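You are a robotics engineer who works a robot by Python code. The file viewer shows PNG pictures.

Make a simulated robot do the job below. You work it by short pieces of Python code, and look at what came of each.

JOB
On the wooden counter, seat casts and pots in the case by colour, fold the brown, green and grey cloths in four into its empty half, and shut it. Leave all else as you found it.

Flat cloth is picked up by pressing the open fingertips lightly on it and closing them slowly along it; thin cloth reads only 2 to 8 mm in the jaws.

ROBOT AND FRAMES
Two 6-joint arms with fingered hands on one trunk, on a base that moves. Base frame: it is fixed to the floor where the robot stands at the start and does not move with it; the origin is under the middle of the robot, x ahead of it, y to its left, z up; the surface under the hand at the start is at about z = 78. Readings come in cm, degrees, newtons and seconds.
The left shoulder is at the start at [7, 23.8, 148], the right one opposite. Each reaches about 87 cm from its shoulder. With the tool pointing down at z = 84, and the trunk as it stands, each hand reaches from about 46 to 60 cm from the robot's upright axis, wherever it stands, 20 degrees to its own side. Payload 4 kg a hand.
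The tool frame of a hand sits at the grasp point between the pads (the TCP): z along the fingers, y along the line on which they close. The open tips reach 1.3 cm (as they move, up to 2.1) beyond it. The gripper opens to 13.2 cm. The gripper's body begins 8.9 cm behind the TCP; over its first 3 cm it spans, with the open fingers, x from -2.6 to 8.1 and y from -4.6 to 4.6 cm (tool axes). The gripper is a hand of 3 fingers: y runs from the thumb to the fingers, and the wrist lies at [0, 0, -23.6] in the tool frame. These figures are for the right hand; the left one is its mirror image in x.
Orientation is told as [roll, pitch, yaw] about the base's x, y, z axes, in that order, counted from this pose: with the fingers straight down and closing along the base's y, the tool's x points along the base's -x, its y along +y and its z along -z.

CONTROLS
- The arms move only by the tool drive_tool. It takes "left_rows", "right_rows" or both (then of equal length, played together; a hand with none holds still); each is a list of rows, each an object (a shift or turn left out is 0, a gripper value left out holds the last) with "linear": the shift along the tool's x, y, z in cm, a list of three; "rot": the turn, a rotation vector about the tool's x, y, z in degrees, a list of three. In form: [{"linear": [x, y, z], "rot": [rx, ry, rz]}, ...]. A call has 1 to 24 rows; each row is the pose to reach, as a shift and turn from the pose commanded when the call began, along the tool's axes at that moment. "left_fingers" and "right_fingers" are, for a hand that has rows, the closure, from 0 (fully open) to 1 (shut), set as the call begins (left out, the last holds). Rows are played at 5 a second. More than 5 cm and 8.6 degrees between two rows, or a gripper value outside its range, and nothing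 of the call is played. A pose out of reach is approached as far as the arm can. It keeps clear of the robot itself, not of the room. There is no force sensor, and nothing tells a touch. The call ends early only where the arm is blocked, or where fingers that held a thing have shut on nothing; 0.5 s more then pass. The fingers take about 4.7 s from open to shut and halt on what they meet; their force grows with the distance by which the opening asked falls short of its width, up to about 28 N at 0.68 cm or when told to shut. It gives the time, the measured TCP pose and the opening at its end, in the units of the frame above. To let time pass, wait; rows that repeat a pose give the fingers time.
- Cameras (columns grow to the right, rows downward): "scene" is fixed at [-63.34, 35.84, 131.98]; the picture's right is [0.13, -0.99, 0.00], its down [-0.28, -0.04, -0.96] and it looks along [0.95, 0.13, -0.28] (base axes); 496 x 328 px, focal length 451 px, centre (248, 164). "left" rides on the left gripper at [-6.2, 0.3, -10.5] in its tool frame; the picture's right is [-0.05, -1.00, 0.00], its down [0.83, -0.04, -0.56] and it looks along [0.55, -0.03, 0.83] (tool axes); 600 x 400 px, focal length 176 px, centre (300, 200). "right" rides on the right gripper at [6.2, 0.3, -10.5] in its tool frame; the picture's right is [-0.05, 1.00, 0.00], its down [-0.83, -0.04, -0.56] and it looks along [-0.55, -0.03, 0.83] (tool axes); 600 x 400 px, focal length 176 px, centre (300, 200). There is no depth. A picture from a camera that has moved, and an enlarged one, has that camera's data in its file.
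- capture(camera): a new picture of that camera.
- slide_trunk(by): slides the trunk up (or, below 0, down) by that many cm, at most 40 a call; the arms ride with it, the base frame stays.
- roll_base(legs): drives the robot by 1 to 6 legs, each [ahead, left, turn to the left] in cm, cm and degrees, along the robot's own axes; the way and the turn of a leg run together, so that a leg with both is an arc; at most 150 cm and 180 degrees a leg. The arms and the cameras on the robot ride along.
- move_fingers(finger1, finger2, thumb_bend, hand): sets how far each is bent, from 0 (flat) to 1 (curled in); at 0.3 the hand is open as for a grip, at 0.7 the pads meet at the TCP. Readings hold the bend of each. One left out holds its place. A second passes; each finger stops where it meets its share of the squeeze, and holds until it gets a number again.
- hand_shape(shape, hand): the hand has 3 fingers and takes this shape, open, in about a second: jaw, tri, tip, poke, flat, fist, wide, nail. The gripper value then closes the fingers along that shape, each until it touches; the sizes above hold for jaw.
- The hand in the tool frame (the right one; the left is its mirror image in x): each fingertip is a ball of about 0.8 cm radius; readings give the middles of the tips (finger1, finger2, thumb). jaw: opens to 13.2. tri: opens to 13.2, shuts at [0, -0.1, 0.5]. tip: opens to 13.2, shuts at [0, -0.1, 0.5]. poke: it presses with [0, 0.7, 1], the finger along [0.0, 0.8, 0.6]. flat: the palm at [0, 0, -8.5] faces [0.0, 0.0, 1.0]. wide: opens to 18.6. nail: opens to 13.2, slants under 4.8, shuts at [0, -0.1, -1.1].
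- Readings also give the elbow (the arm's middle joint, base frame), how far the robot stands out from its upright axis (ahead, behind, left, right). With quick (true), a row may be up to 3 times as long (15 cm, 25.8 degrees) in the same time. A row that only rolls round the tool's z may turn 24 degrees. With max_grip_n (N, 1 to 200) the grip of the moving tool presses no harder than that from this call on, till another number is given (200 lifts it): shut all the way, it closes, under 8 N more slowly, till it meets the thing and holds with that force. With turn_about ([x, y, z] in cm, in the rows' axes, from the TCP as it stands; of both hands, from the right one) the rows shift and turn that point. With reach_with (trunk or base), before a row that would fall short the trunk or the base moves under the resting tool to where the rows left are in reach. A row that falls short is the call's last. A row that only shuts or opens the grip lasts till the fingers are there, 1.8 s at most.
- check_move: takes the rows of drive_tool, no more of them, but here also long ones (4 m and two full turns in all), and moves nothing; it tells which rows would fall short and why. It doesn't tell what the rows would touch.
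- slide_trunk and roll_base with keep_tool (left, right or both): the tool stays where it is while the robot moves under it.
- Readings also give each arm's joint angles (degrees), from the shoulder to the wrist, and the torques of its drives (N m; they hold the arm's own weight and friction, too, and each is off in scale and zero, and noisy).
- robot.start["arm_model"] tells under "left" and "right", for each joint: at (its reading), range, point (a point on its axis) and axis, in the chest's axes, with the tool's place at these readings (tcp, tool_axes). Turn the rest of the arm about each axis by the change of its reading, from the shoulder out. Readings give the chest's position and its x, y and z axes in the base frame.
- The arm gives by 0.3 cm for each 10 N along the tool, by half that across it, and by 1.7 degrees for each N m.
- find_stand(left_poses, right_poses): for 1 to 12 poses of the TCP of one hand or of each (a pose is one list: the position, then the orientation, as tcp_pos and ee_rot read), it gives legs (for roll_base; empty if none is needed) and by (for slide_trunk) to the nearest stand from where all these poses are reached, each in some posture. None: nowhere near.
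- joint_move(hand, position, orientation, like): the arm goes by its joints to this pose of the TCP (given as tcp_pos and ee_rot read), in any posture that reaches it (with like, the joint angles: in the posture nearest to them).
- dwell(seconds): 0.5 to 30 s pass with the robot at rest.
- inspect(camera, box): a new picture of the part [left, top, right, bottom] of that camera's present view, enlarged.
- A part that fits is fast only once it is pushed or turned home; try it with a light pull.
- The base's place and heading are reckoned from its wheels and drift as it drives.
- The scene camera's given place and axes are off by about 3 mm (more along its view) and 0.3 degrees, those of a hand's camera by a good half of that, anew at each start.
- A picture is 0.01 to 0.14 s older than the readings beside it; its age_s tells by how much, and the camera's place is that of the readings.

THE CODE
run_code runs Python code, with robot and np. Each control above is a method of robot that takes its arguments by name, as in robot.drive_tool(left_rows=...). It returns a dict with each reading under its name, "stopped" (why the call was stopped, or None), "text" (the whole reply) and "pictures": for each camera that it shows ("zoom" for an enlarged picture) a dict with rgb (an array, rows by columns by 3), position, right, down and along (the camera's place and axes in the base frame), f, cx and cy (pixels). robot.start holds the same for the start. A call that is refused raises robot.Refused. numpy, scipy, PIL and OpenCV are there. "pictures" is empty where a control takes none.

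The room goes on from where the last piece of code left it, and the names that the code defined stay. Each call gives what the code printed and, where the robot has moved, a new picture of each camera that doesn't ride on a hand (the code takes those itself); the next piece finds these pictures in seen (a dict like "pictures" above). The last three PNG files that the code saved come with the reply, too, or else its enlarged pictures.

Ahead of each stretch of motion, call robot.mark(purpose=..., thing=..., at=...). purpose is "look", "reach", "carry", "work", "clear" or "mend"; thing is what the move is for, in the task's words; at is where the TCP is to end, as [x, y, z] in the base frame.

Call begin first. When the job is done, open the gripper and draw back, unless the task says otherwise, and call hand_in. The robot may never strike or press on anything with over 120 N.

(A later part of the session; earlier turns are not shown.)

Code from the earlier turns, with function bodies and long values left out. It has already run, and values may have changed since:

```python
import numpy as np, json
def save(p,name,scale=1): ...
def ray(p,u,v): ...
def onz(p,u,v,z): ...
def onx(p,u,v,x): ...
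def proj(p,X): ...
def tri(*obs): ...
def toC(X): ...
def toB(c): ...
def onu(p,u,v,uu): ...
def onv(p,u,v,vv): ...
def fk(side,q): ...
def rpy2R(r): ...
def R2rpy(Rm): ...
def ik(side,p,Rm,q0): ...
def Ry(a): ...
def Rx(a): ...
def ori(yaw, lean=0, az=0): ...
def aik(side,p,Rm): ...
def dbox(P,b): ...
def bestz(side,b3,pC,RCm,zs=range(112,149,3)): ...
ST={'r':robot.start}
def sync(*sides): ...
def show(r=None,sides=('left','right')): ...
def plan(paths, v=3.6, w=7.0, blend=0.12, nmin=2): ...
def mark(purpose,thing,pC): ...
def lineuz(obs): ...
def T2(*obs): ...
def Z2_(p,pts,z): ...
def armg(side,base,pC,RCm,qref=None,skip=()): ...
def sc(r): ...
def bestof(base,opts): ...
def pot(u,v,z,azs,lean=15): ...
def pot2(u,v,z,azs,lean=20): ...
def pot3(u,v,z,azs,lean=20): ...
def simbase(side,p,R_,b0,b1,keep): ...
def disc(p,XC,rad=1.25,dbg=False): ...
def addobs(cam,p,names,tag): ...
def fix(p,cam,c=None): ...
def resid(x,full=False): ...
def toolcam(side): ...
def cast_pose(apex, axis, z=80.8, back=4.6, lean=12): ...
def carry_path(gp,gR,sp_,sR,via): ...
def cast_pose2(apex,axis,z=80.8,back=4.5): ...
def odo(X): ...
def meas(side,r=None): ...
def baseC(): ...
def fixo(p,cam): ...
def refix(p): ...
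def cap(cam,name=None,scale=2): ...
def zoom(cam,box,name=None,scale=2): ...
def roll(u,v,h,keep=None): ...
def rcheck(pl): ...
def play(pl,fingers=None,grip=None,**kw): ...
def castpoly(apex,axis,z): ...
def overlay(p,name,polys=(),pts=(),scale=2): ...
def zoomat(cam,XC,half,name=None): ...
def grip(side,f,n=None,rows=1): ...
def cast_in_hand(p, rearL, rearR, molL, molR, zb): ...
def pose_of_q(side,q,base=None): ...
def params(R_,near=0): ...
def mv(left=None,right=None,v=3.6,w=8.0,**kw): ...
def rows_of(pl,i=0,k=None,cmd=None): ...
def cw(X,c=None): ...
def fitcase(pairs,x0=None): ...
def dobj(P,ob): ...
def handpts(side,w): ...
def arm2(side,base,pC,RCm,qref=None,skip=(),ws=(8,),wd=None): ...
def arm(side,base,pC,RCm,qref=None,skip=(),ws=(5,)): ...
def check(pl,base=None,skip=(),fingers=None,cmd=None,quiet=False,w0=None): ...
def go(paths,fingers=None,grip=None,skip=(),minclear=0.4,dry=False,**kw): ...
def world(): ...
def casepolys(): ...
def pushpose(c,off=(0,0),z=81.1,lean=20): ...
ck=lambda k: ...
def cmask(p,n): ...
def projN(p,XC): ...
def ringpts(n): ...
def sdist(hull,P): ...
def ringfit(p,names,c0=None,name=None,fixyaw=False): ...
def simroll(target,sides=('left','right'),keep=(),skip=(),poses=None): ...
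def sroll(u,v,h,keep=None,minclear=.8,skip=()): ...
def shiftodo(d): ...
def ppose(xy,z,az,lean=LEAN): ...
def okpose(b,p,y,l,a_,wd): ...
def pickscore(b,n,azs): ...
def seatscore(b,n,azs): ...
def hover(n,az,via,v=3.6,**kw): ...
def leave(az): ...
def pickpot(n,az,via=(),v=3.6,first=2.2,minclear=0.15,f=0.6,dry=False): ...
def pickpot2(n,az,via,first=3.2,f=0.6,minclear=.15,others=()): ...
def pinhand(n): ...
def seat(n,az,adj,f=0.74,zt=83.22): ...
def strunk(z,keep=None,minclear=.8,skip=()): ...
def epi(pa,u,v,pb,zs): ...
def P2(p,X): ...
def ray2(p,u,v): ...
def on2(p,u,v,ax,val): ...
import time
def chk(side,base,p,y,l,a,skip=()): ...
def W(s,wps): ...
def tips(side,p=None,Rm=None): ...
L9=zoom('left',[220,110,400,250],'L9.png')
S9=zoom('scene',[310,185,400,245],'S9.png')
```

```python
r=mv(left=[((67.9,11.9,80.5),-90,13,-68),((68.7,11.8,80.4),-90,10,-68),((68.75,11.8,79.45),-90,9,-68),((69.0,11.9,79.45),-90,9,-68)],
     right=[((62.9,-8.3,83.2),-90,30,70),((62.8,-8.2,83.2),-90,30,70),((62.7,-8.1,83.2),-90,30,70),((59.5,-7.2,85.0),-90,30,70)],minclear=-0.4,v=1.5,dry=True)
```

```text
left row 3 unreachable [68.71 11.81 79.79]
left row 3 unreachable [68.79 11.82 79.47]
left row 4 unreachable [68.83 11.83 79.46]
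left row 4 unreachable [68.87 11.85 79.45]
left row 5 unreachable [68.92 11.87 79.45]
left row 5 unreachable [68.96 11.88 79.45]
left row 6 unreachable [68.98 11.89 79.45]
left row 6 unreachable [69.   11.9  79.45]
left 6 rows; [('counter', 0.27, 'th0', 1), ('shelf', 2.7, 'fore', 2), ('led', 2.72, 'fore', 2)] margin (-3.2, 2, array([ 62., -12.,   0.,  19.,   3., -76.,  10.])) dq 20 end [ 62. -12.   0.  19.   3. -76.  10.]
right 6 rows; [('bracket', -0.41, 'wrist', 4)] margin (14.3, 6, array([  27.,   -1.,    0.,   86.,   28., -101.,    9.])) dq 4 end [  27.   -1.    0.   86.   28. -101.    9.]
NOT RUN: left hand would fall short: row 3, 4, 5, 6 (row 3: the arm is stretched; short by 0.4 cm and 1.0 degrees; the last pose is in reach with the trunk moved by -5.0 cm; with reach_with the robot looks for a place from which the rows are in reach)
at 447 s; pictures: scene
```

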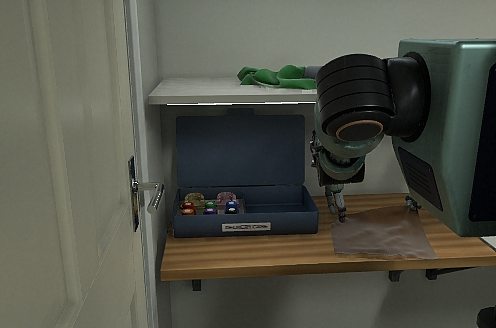

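```python
r=mv(right=[((61.5,-7.4,83.6),-90,29,66),((60.0,-6.3,86.5),-90,28,62)],minclear=0.0,v=2.0)
time.sleep(1)
L10=zoom('left',[200,40,410,250],'L10.png')
S10=zoom('scene',[310,185,400,245],'S10.png')
```

```text
right 4 rows; [('bracket', -0.03, 'wrist', 1)] margin (13.5, 4, array([  28.,   -4.,    0.,   89.,   21., -102.,    9.])) dq 6 end [  28.   -4.    0.   89.   21. -102.    9.]
NOT RUN: clearance
at 447 s; pictures: scene, L10.png, S10.png
```

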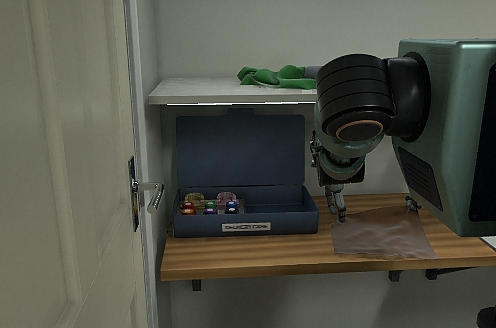

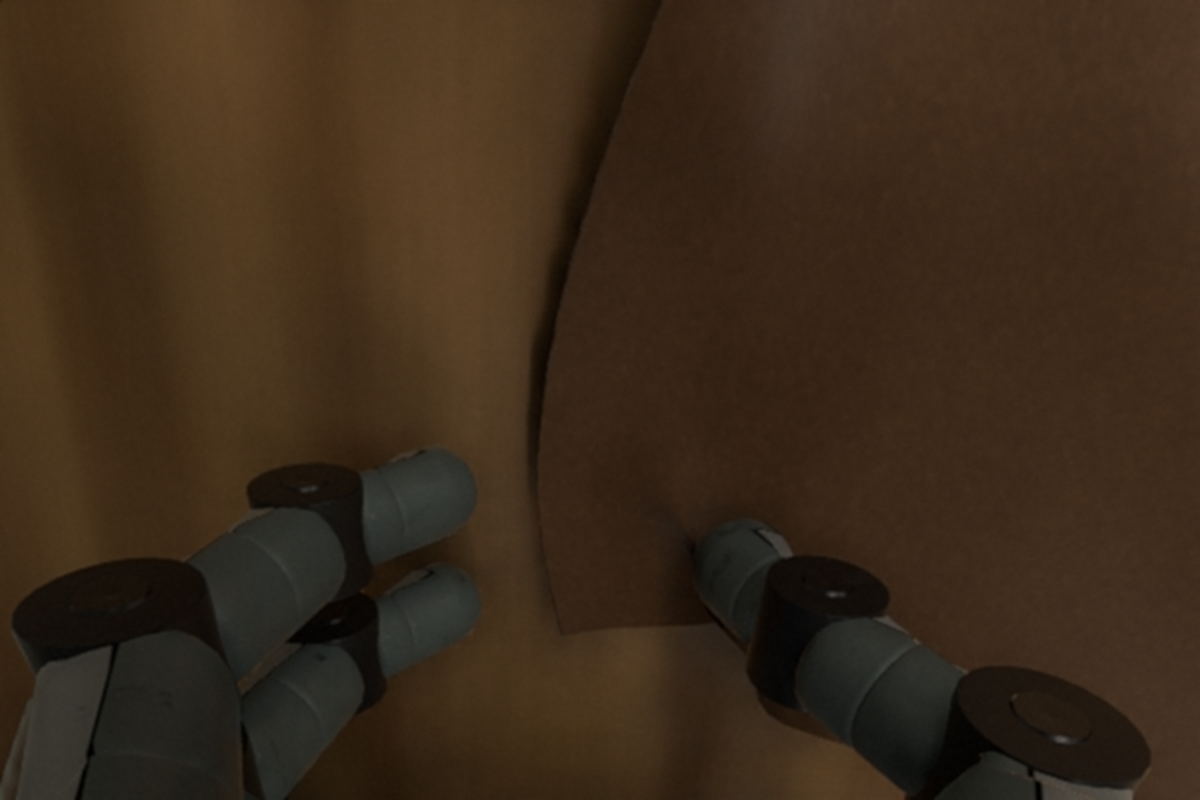

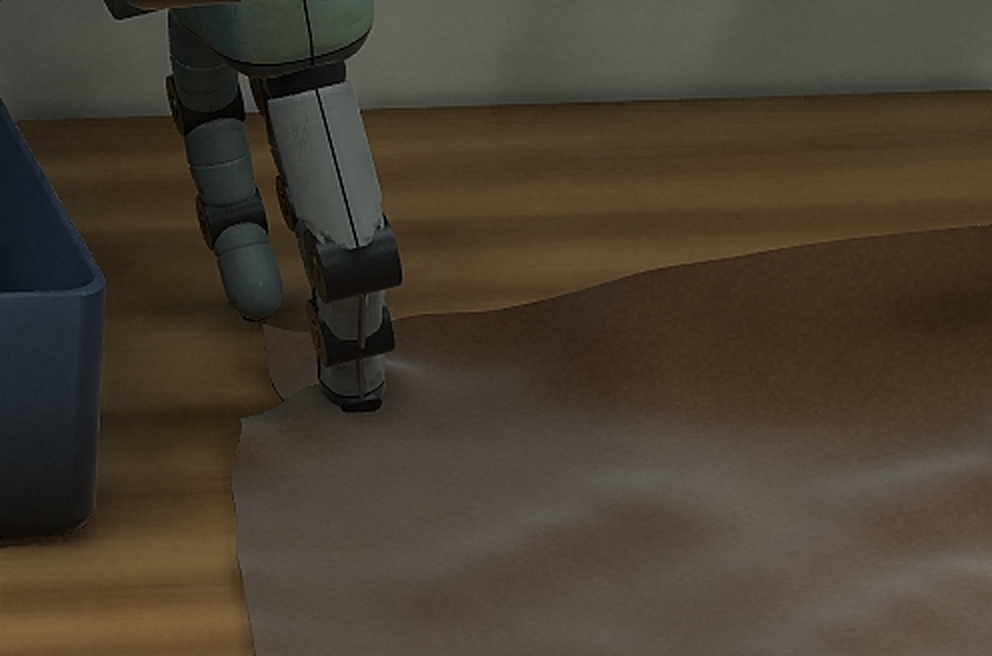

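```python
r=mv(right=[((61.5,-7.4,83.4),-90,29,66),((60.0,-6.3,86.5),-90,28,62)],minclear=-0.1,v=2.0)
time.sleep(1)
L10=zoom('left',[200,40,410,250],'L10.png')
S10=zoom('scene',[310,185,400,245],'S10.png')
```

```text
right 4 rows; [('bracket', 0.02, 'wrist', 1)] margin (13.5, 4, array([  28.,   -4.,    0.,   89.,   21., -102.,    9.])) dq 6 end [  28.   -4.    0.   89.   21. -102.    9.]
t 448.7 stopped None base [  1.    5.    0.1 122.7]
  right [59.96 -6.32 86.55] z [ 0.22  0.42 -0.88] y [ 0.97 -0.05  0.22] w 0.0 q [27.6, -4.2, 0.0, 89.8, 21.0, -102.1, 8.9] err [-0.04 -0.02  0.05]
at 449 s; pictures: scene, L10.png, S10.png
```

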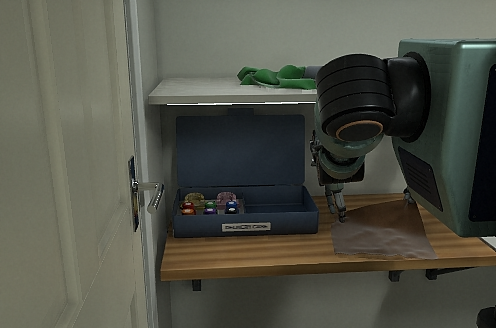

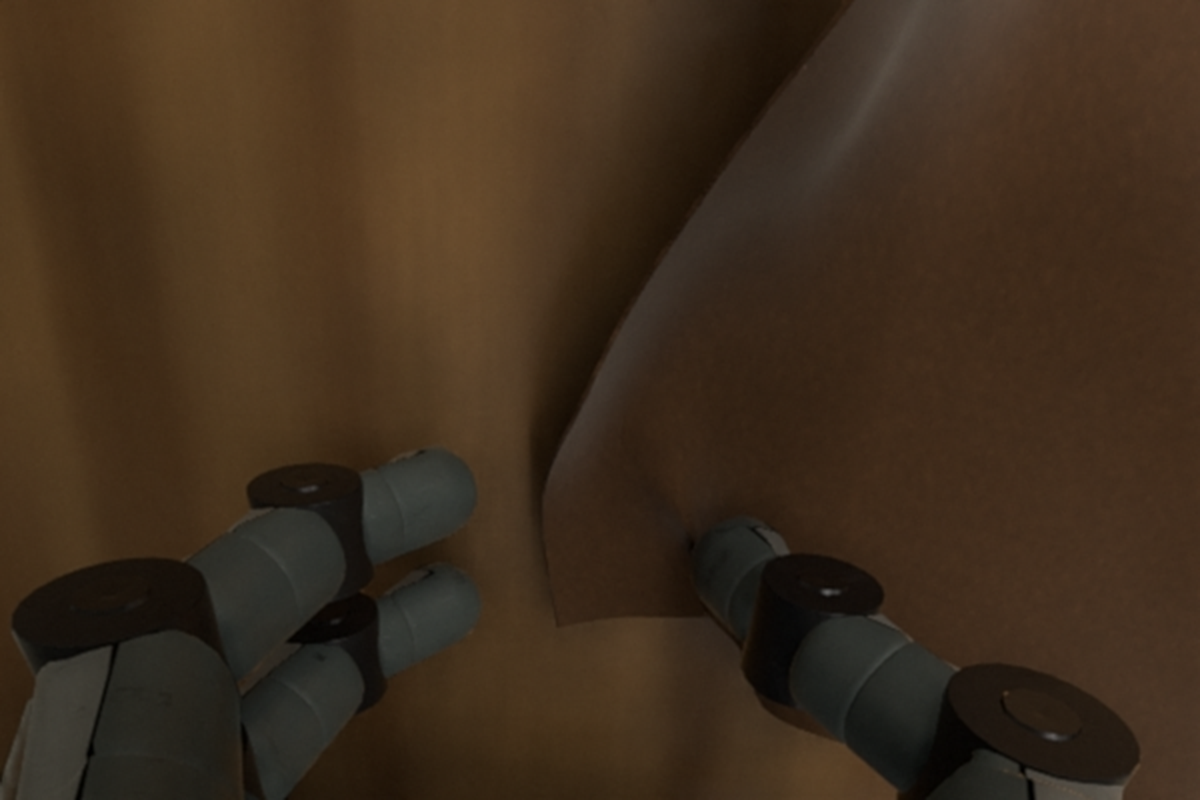

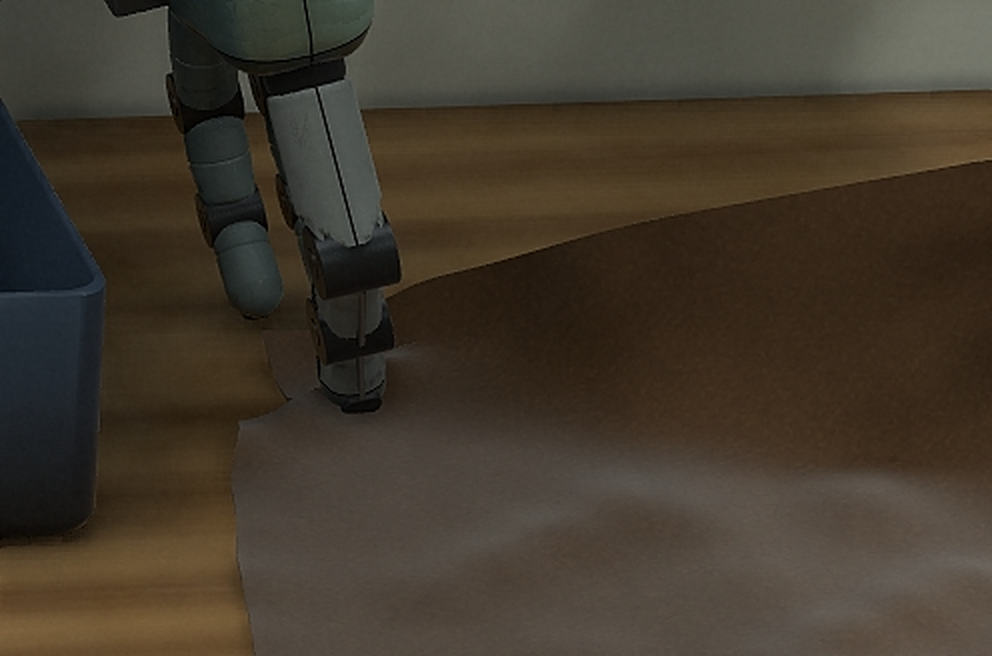

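```python
print('corner',T2((L10,557,627),(S10,264,325)))
for a,b_ in [(543,500),(562,440),(600,365),(650,280),(720,175),(850,2)]:
    best=min(((T2((L10,a,b_),(S10,x,np.interp(x,[264,310,388,440,500,600,700,800,990],[325,328,297,277,262,232,210,192,160]))),x) for x in range(300,900,4)),key=lambda o:o[0][1][0])
    print((a,b_),best)
```

```text
corner (array([68.3 , 13.32, 78.97]), [0.01, 0.01])
(543, 500) ((array([68.69, 10.86, 79.07]), [0.01, 0.01]), 348)
(562, 440) ((array([68.33,  9.68, 79.74]), [0.01, 0.01]), 396)
(600, 365) ((array([67.76,  8.46, 80.49]), [0.02, 0.02]), 448)
(650, 280) ((array([67.13,  7.35, 81.05]), [0.02, 0.02]), 496)
(720, 175) ((array([66.44,  6.27, 81.71]), [0.0, 0.0]), 544)
(850, 2) ((array([65.44,  4.92, 82.59]), [0.02, 0.02]), 608)
at 449 s; pictures: none, as the robot has not moved
```

```python
mark('mend','brown cloth',(66.3,12.0,79.6))
r=mv(left=[((67.6,11.2,80.2),-90,17,-70),((66.8,7.6,79.85),-90,25,-72)],minclear=-0.3,v=2.5)
print(tips('left'))
L11=zoom('left',[200,60,410,270],'L11.png')
S11=zoom('scene',[310,185,400,245],'S11.png')
```

```text
left 3 rows; [('counter', 0.2, 'th0', 1)] margin (10.7, 3, array([ 46., -12.,   0.,  45.,  14., -81.,   7.])) dq 4 end [ 46. -12.   0.  45.  14. -81.   7.]
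t 449.8 stopped None base [  1.1   5.    0.1 122.7]
  left [66.77  7.54 79.87] z [ 0.13 -0.4  -0.91] y [0.99 0.03 0.13] w 3.83 q [45.5, -12.1, 0.0, 46.8, 14.1, -81.8, 7.1] err [-0.03 -0.06  0.02]
[[69.5   6.29 80.11]
 [69.54  8.55 79.23]
 [63.95  7.26 79.09]]
at 450 s; pictures: scene, L11.png, S11.png
```

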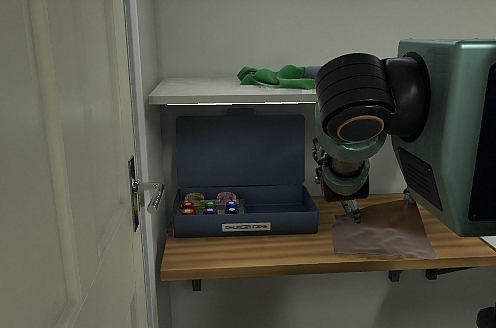

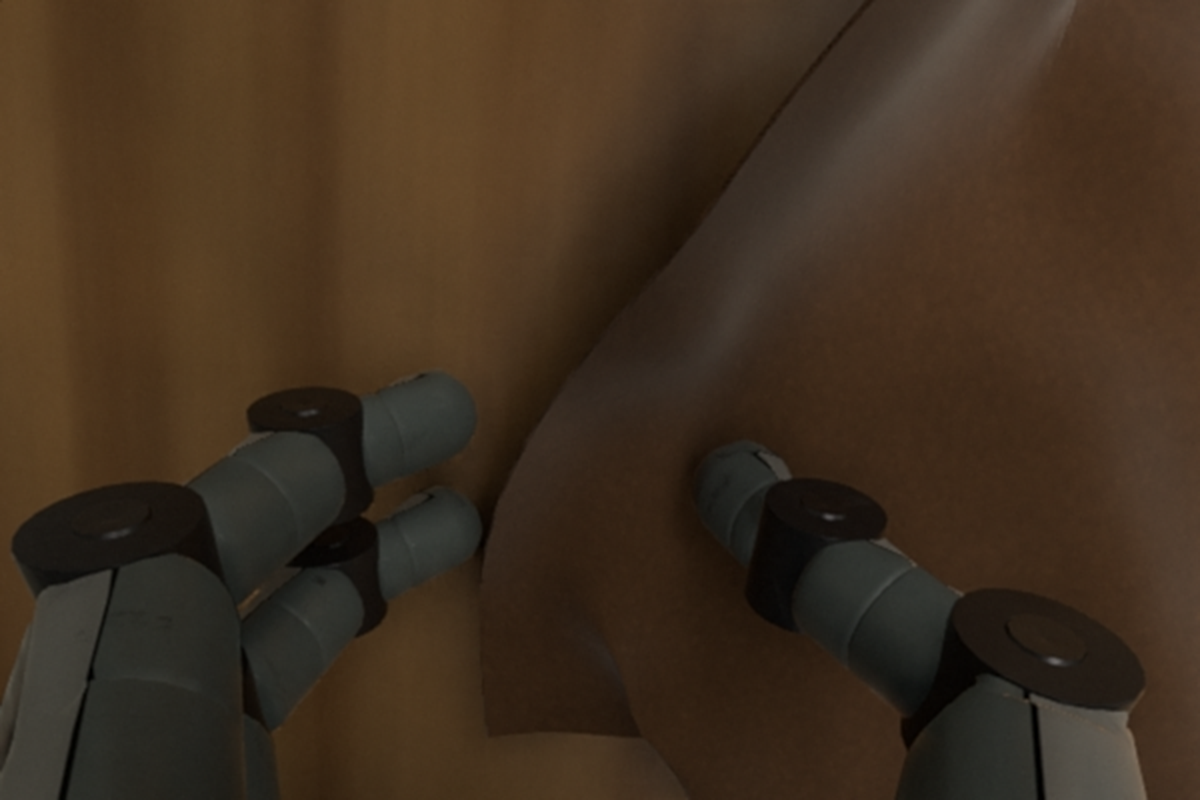

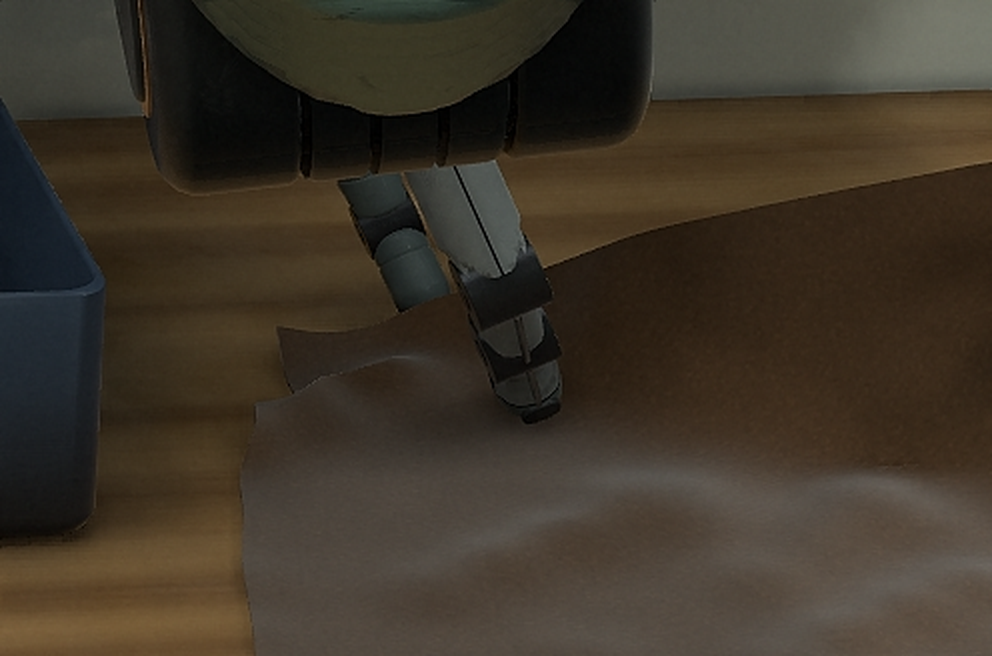

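```python
for a,b_ in [(483,560),(500,495),(530,435),(570,375),(620,318),(680,255)]:
    best=min(((T2((L11,a,b_),(S11,x,np.interp(x,[277,330,380,410,455,545,640,800,990],[327,333,322,308,294,268,232,198,160]))),x) for x in range(300,900,4)),key=lambda o:o[0][1][0])
    print((a,b_),best)
print('corner',T2((L11,490,737),(S11,277,327)))
print(tips('left',np.array([66.4,6.3,79.72]),ori(-90,26,-80)))
r=mv(left=[((66.8,6.3,79.78),-90,26,-78),((66.3,6.3,79.72),-90,26,-80)],minclear=-0.3,v=1.5)
r=grip('left',1-0.9/13.2)
print(tips('left'))
L12=zoom('left',[200,60,410,270],'L12.png')
S12=zoom('scene',[310,185,400,245],'S12.png')
```

```text
(483, 560) ((array([68.7 ,  9.17, 79.11]), [0.02, 0.02]), 408)
(500, 495) ((array([68.28,  7.78, 79.76]), [0.0, 0.0]), 464)
(530, 435) ((array([67.7 ,  6.65, 80.37]), [0.01, 0.01]), 512)
(570, 375) ((array([66.99,  5.63, 81.07]), [0.02, 0.02]), 560)
(620, 318) ((array([66.26,  4.87, 81.73]), [0.02, 0.02]), 596)
(680, 255) ((array([65.5 ,  4.12, 82.45]), [0.02, 0.02]), 636)
corner (array([68.41, 12.92, 78.85]), [0.01, 0.01])
[[69.12  5.02 79.85]
 [69.14  7.25 78.9 ]
 [63.53  6.03 79.09]]
left 3 rows; [('counter', 0.16, 'f0', 3)] margin (10.8, 1, array([ 47., -12.,   0.,  44.,  15., -81.,   7.])) dq 6 end [ 49. -12.   0.  39.  17. -81.   7.]
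t 451.0 stopped None base [  1.1   5.    0.1 122.7]
  left [66.36  6.27 79.72] z [ 0.07 -0.44 -0.9 ] y [1.   0.01 0.07] w 3.8 q [49.0, -12.2, 0.0, 39.9, 17.0, -81.3, 7.0] err [ 0.06 -0.03  0.  ]
t 452.6 left w 0.72 tips [[-1.19, 0.76, 0.32], [1.22, 0.86, 0.32], [-0.01, -0.53, 0.1]] pos [66.29  6.22 79.64]
[[67.05  5.03 79.92]
 [67.19  7.2  78.89]
 [65.77  6.16 79.52]]
at 453 s; pictures: scene, L12.png, S12.png
```

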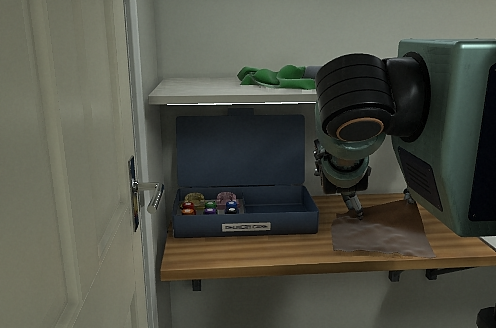

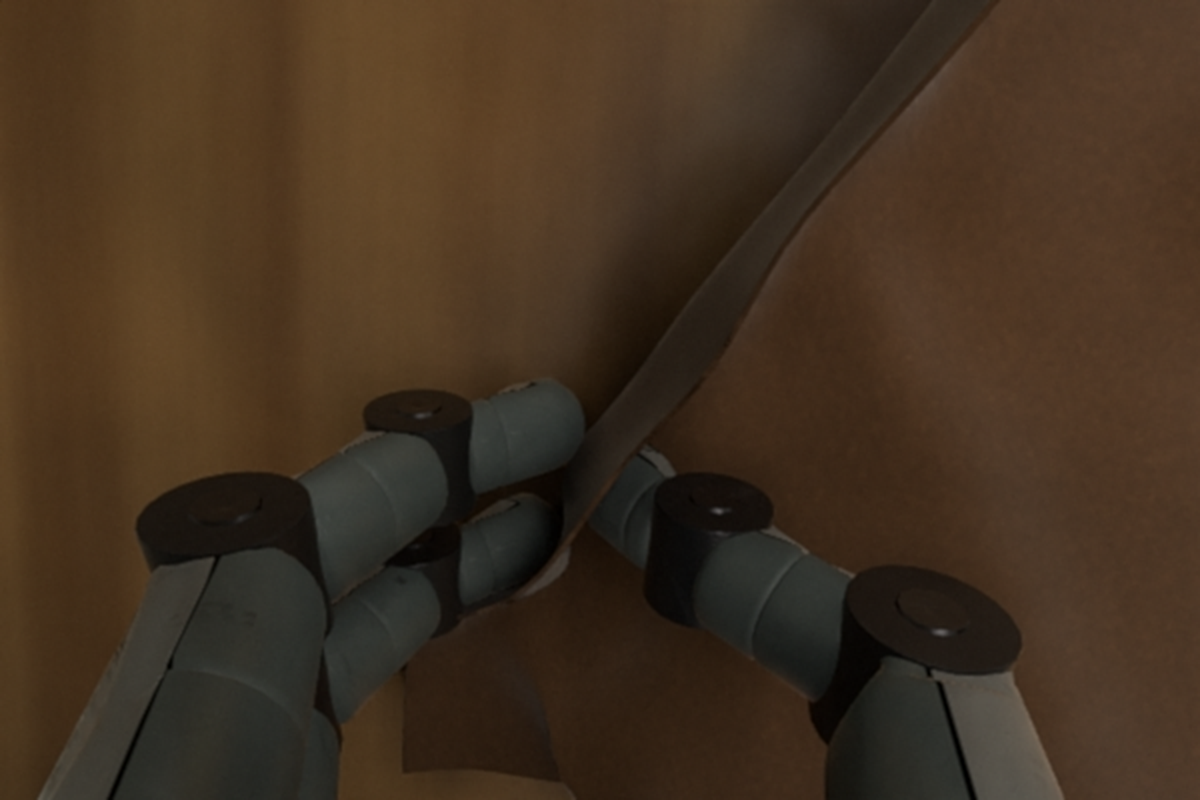

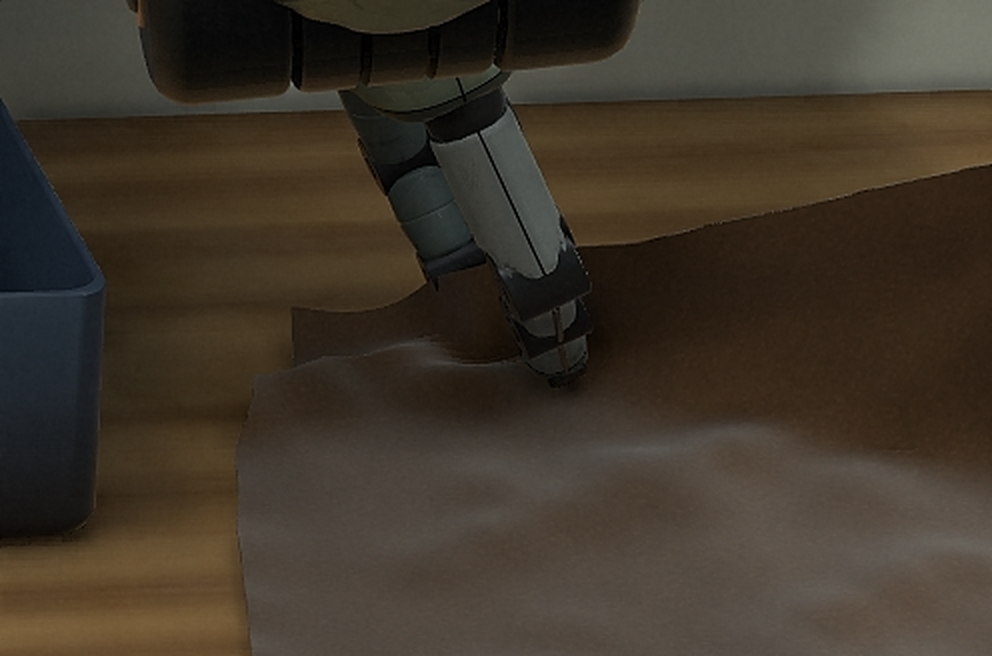

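```python
print(T2((L12,403,772),(S12,291,307)))
r=mv(left=[((66.5,7.0,79.8),-90,26,-78),((67.2,10.2,79.9),-90,22,-74)],minclear=-0.3,v=1.3,fingers={'left':1-1.35/13.2})
print(tips('left'))
L13=zoom('left',[220,110,400,250],'L13.png')
S13=zoom('scene',[310,185,400,245],'S13.png')
```

```text
(array([69.61, 12.21, 78.92]), [0.01, 0.01])
left 5 rows; [('counter', 0.09, 'f0', 1)] margin (11.1, 1, array([ 49., -12.,   0.,  40.,  17., -81.,   7.])) dq 2 end [ 48. -10.   0.  43.  14. -83.   6.]
t 454.5 stopped None base [  1.1   5.    0.1 122.6]
  left [67.21 10.19 79.88] z [ 0.1  -0.36 -0.93] y [0.99 0.02 0.1 ] w 1.35 q [48.1, -10.2, 0.0, 43.6, 13.7, -83.3, 6.3] err [ 0.01 -0.01 -0.02]
[[68.76  8.87 80.01]
 [68.64 11.16 79.09]
 [65.7  10.09 79.38]]
at 455 s; pictures: scene, L13.png, S13.png
```

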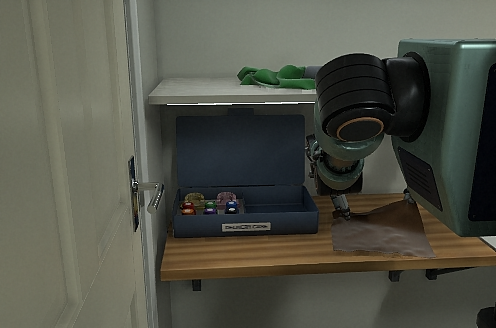

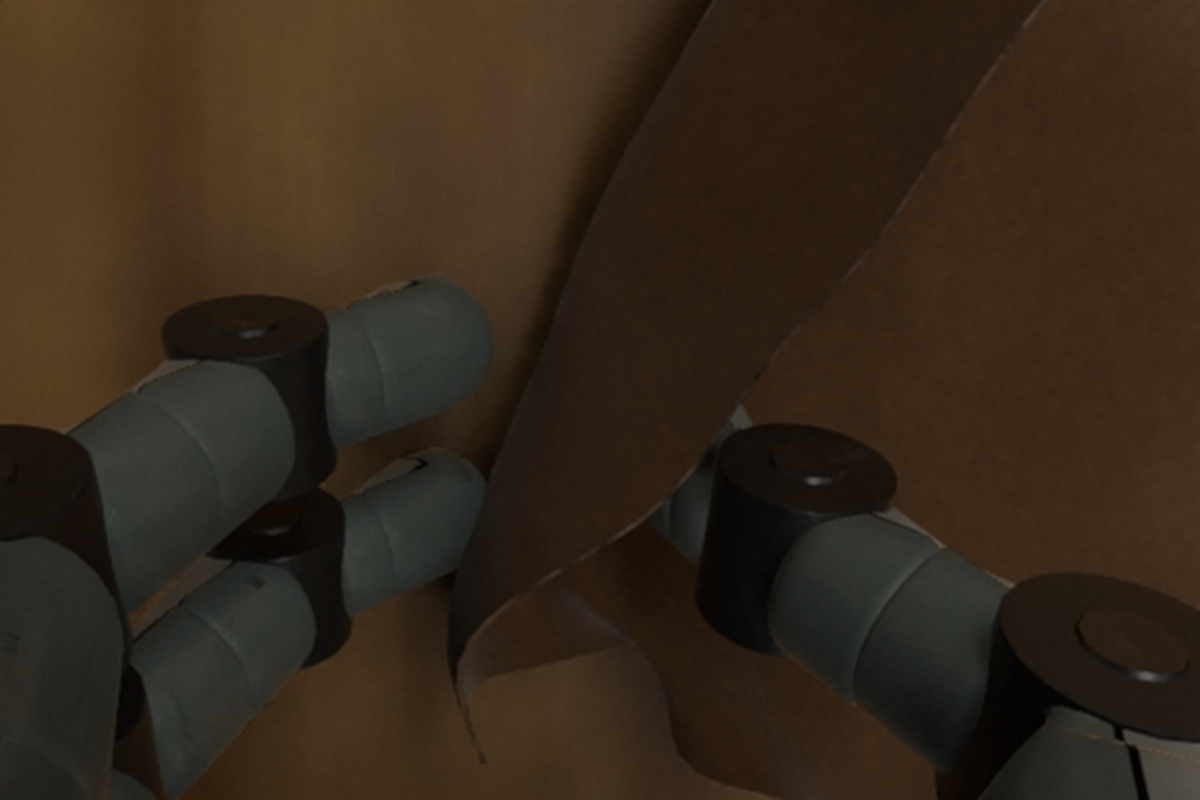

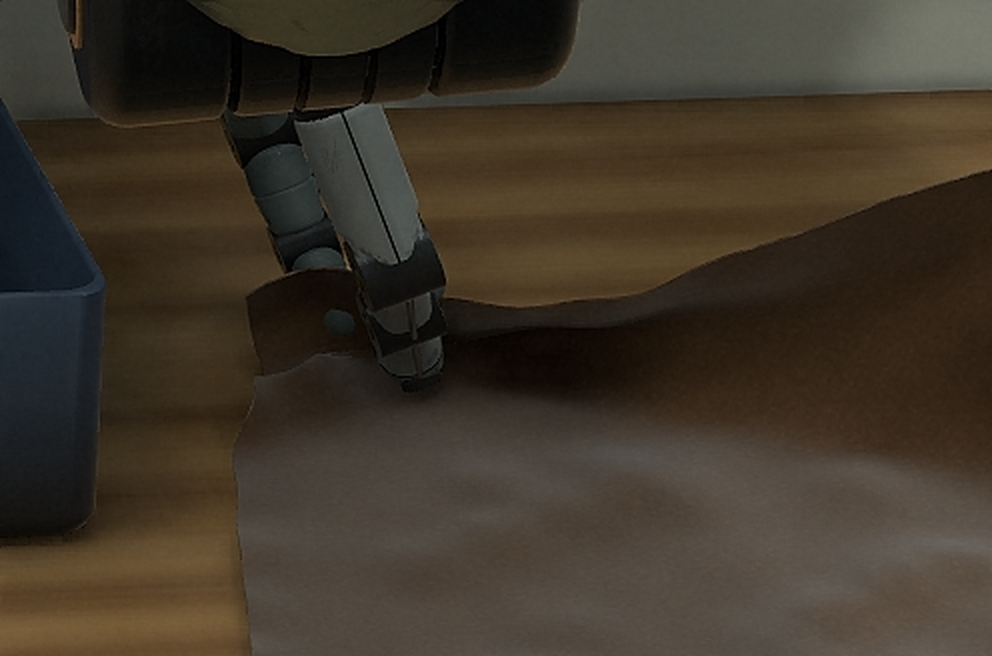

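```python
print('corner',T2((L13,483,762),(S13,246,298)))
for a,b_ in [(460,670),(490,615),(560,570),(650,515),(745,395),(860,260),(1040,5)]:
    best=min(((T2((L13,a,b_),(S13,x,np.interp(x,[246,280,320,360,445,480,560,640,760,900],[298,277,268,274,345,335,326,320,300,260]))),x) for x in range(250,900,3)),key=lambda o:o[0][1][0])
    print((a,b_),best)
print([on2(L13,a,b_,2,78.4).round(2) for a,b_ in [(478,685),(625,645),(680,755),(780,797)]])
```

```text
corner (array([67.71, 14.07, 80.07]), [0.04, 0.04])
(460, 670) ((array([68.  , 12.72, 80.57]), [0.01, 0.01]), 292)
(490, 615) ((array([67.67, 11.96, 80.84]), [0.02, 0.02]), 322)
(560, 570) ((array([66.9, 11.3, 81. ]), [0.0, 0.0]), 355)
(650, 515) ((array([65.96, 10.66, 80.67]), [0.02, 0.02]), 388)
(745, 395) ((array([64.97,  9.39, 79.72]), [0.02, 0.02]), 442)
(860, 260) ((array([64.01,  7.8 , 80.4 ]), [0.01, 0.01]), 514)
(1040, 5) ((array([62.82,  5.46, 81.08]), [0.01, 0.01]), 616)
[array([68.05, 13.78, 78.4 ]), array([66.06, 13.  , 78.4 ]), array([65.16, 14.54, 78.4 ]), array([63.72, 15.02, 78.4 ])]
at 455 s; pictures: none, as the robot has not moved
```

```python
r=mv(left=[((67.7,11.0,80.1),-90,21,-73),((68.0,12.4,79.85),-90,19,-70)],minclear=-0.3,v=1.2)
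print(tips('left'))
L14=zoom('left',[220,110,400,250],'L14.png')
S14=zoom('scene',[310,185,400,245],'S14.png')
```

```text
left 4 rows; [('counter', 0.38, 'f0', 4)] margin (13.1, 1, array([ 49., -10.,   0.,  42.,  14., -83.,   6.])) dq 3 end [ 50.  -9.   0.  41.  11. -82.   6.]
t 455.8 stopped None base [  1.1   5.    0.1 122.6]
  left [68.01 12.4  79.93] z [ 0.11 -0.3  -0.95] y [0.99 0.02 0.11] w 1.35 q [49.3, -9.3, 0.0, 42.5, 10.8, -83.3, 6.0] err [ 0.01 -0.    0.08]
[[69.56 11.09 80.  ]
 [69.44 13.42 79.21]
 [66.5  12.33 79.41]]
at 456 s; pictures: scene, L14.png, S14.png
```

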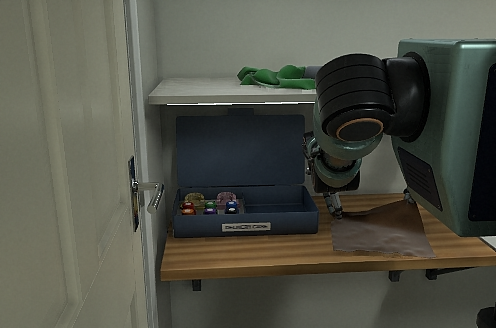

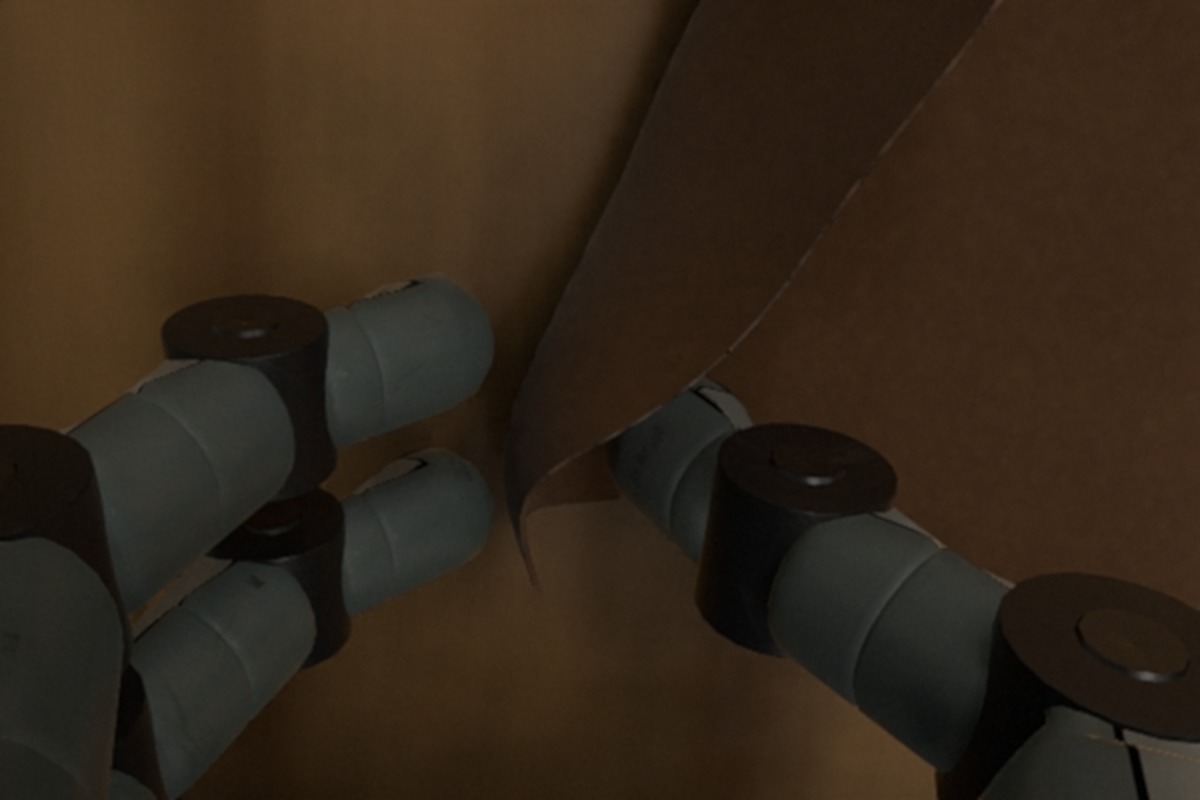

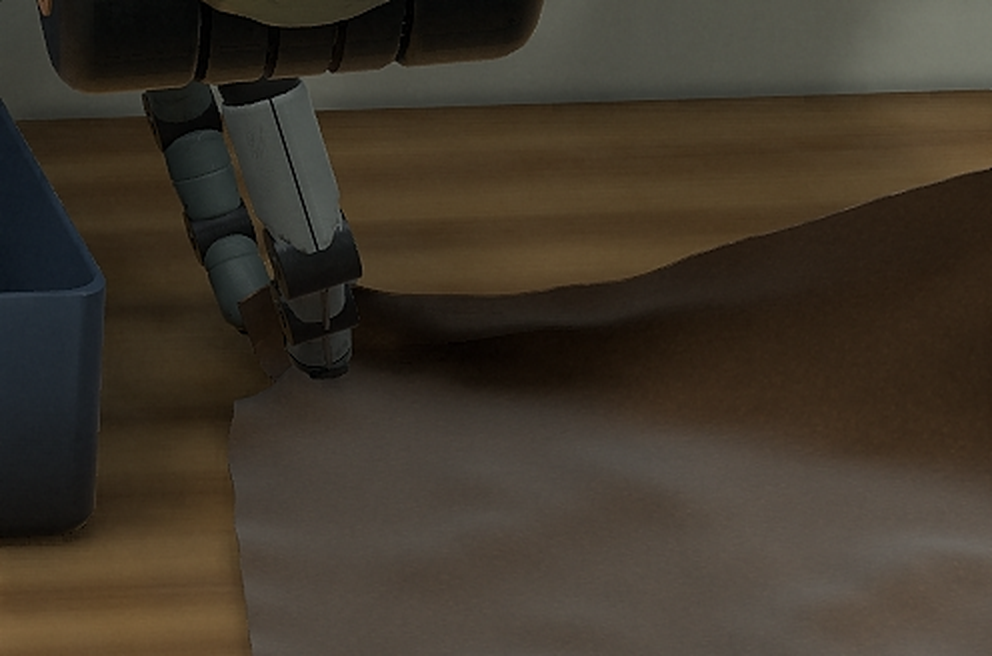

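```python
r=grip('left',1,25)
L15=zoom('left',[220,110,400,250],'L15.png')
mark('mend','brown cloth',(58,15.2,87.5))
r=mv(left=[((66.5,13.0,83.0),-90,22,-70),((62.5,14.2,86.8),-90,28,-65),((58,15.2,87.6),-90,33,-58)],right=[((60,-6.2,86.6),-90,28,62),((59.5,-5.8,87.2),-90,30,60),((58,-5.3,87.6),-90,33,58)],minclear=0.2,v=3)
L16=cap('left','L16.png')
S16=zoom('scene',[310,165,460,275],'S16.png')
print(ST['r']['left_fingertips'])
```

```text
t 457.5 left w 0.0 tips [[-1.24, 0.33, 0.61], [1.15, 0.21, 0.46], [0.05, -0.37, 0.44]] pos [68.01 12.4  79.93]
left 6 rows; [('counter', 1.03, 'f0', 1)] margin (10.7, 6, array([  23.,   -5.,    0.,   96.,   23., -100.,    9.])) dq 12 end [  22.   -5.    0.   98.   23. -100.    9.]
right 6 rows; [('bracket', 1.31, 'wrist', 1)] margin (10.2, 6, array([  22.,   -5.,    0.,   99.,   23., -100.,    9.])) dq 4 end [  22.   -5.    0.   99.   23. -100.    9.]
t 459.2 stopped None base [  1.    5.    0.1 122.6]
  left [57.94 15.18 87.65] z [ 0.29 -0.46 -0.84] y [0.95 0.07 0.29] w 0.0 q [21.6, -5.2, 0.0, 99.2, 22.7, -100.7, 9.1] err [-0.06 -0.02  0.05]
  right [58.07 -5.33 87.57] z [ 0.28  0.46 -0.84] y [ 0.96 -0.07  0.28] w 0.0 q [21.8, -4.7, 0.0, 98.8, 23.3, -100.6, 9.5] err [ 0.07 -0.03 -0.03]
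[[-1.24, 0.33, 0.61], [1.18, 0.09, 0.53], [0.0, -0.28, 0.39]]
at 459 s; pictures: scene, L15.png, L16.png, S16.png
```

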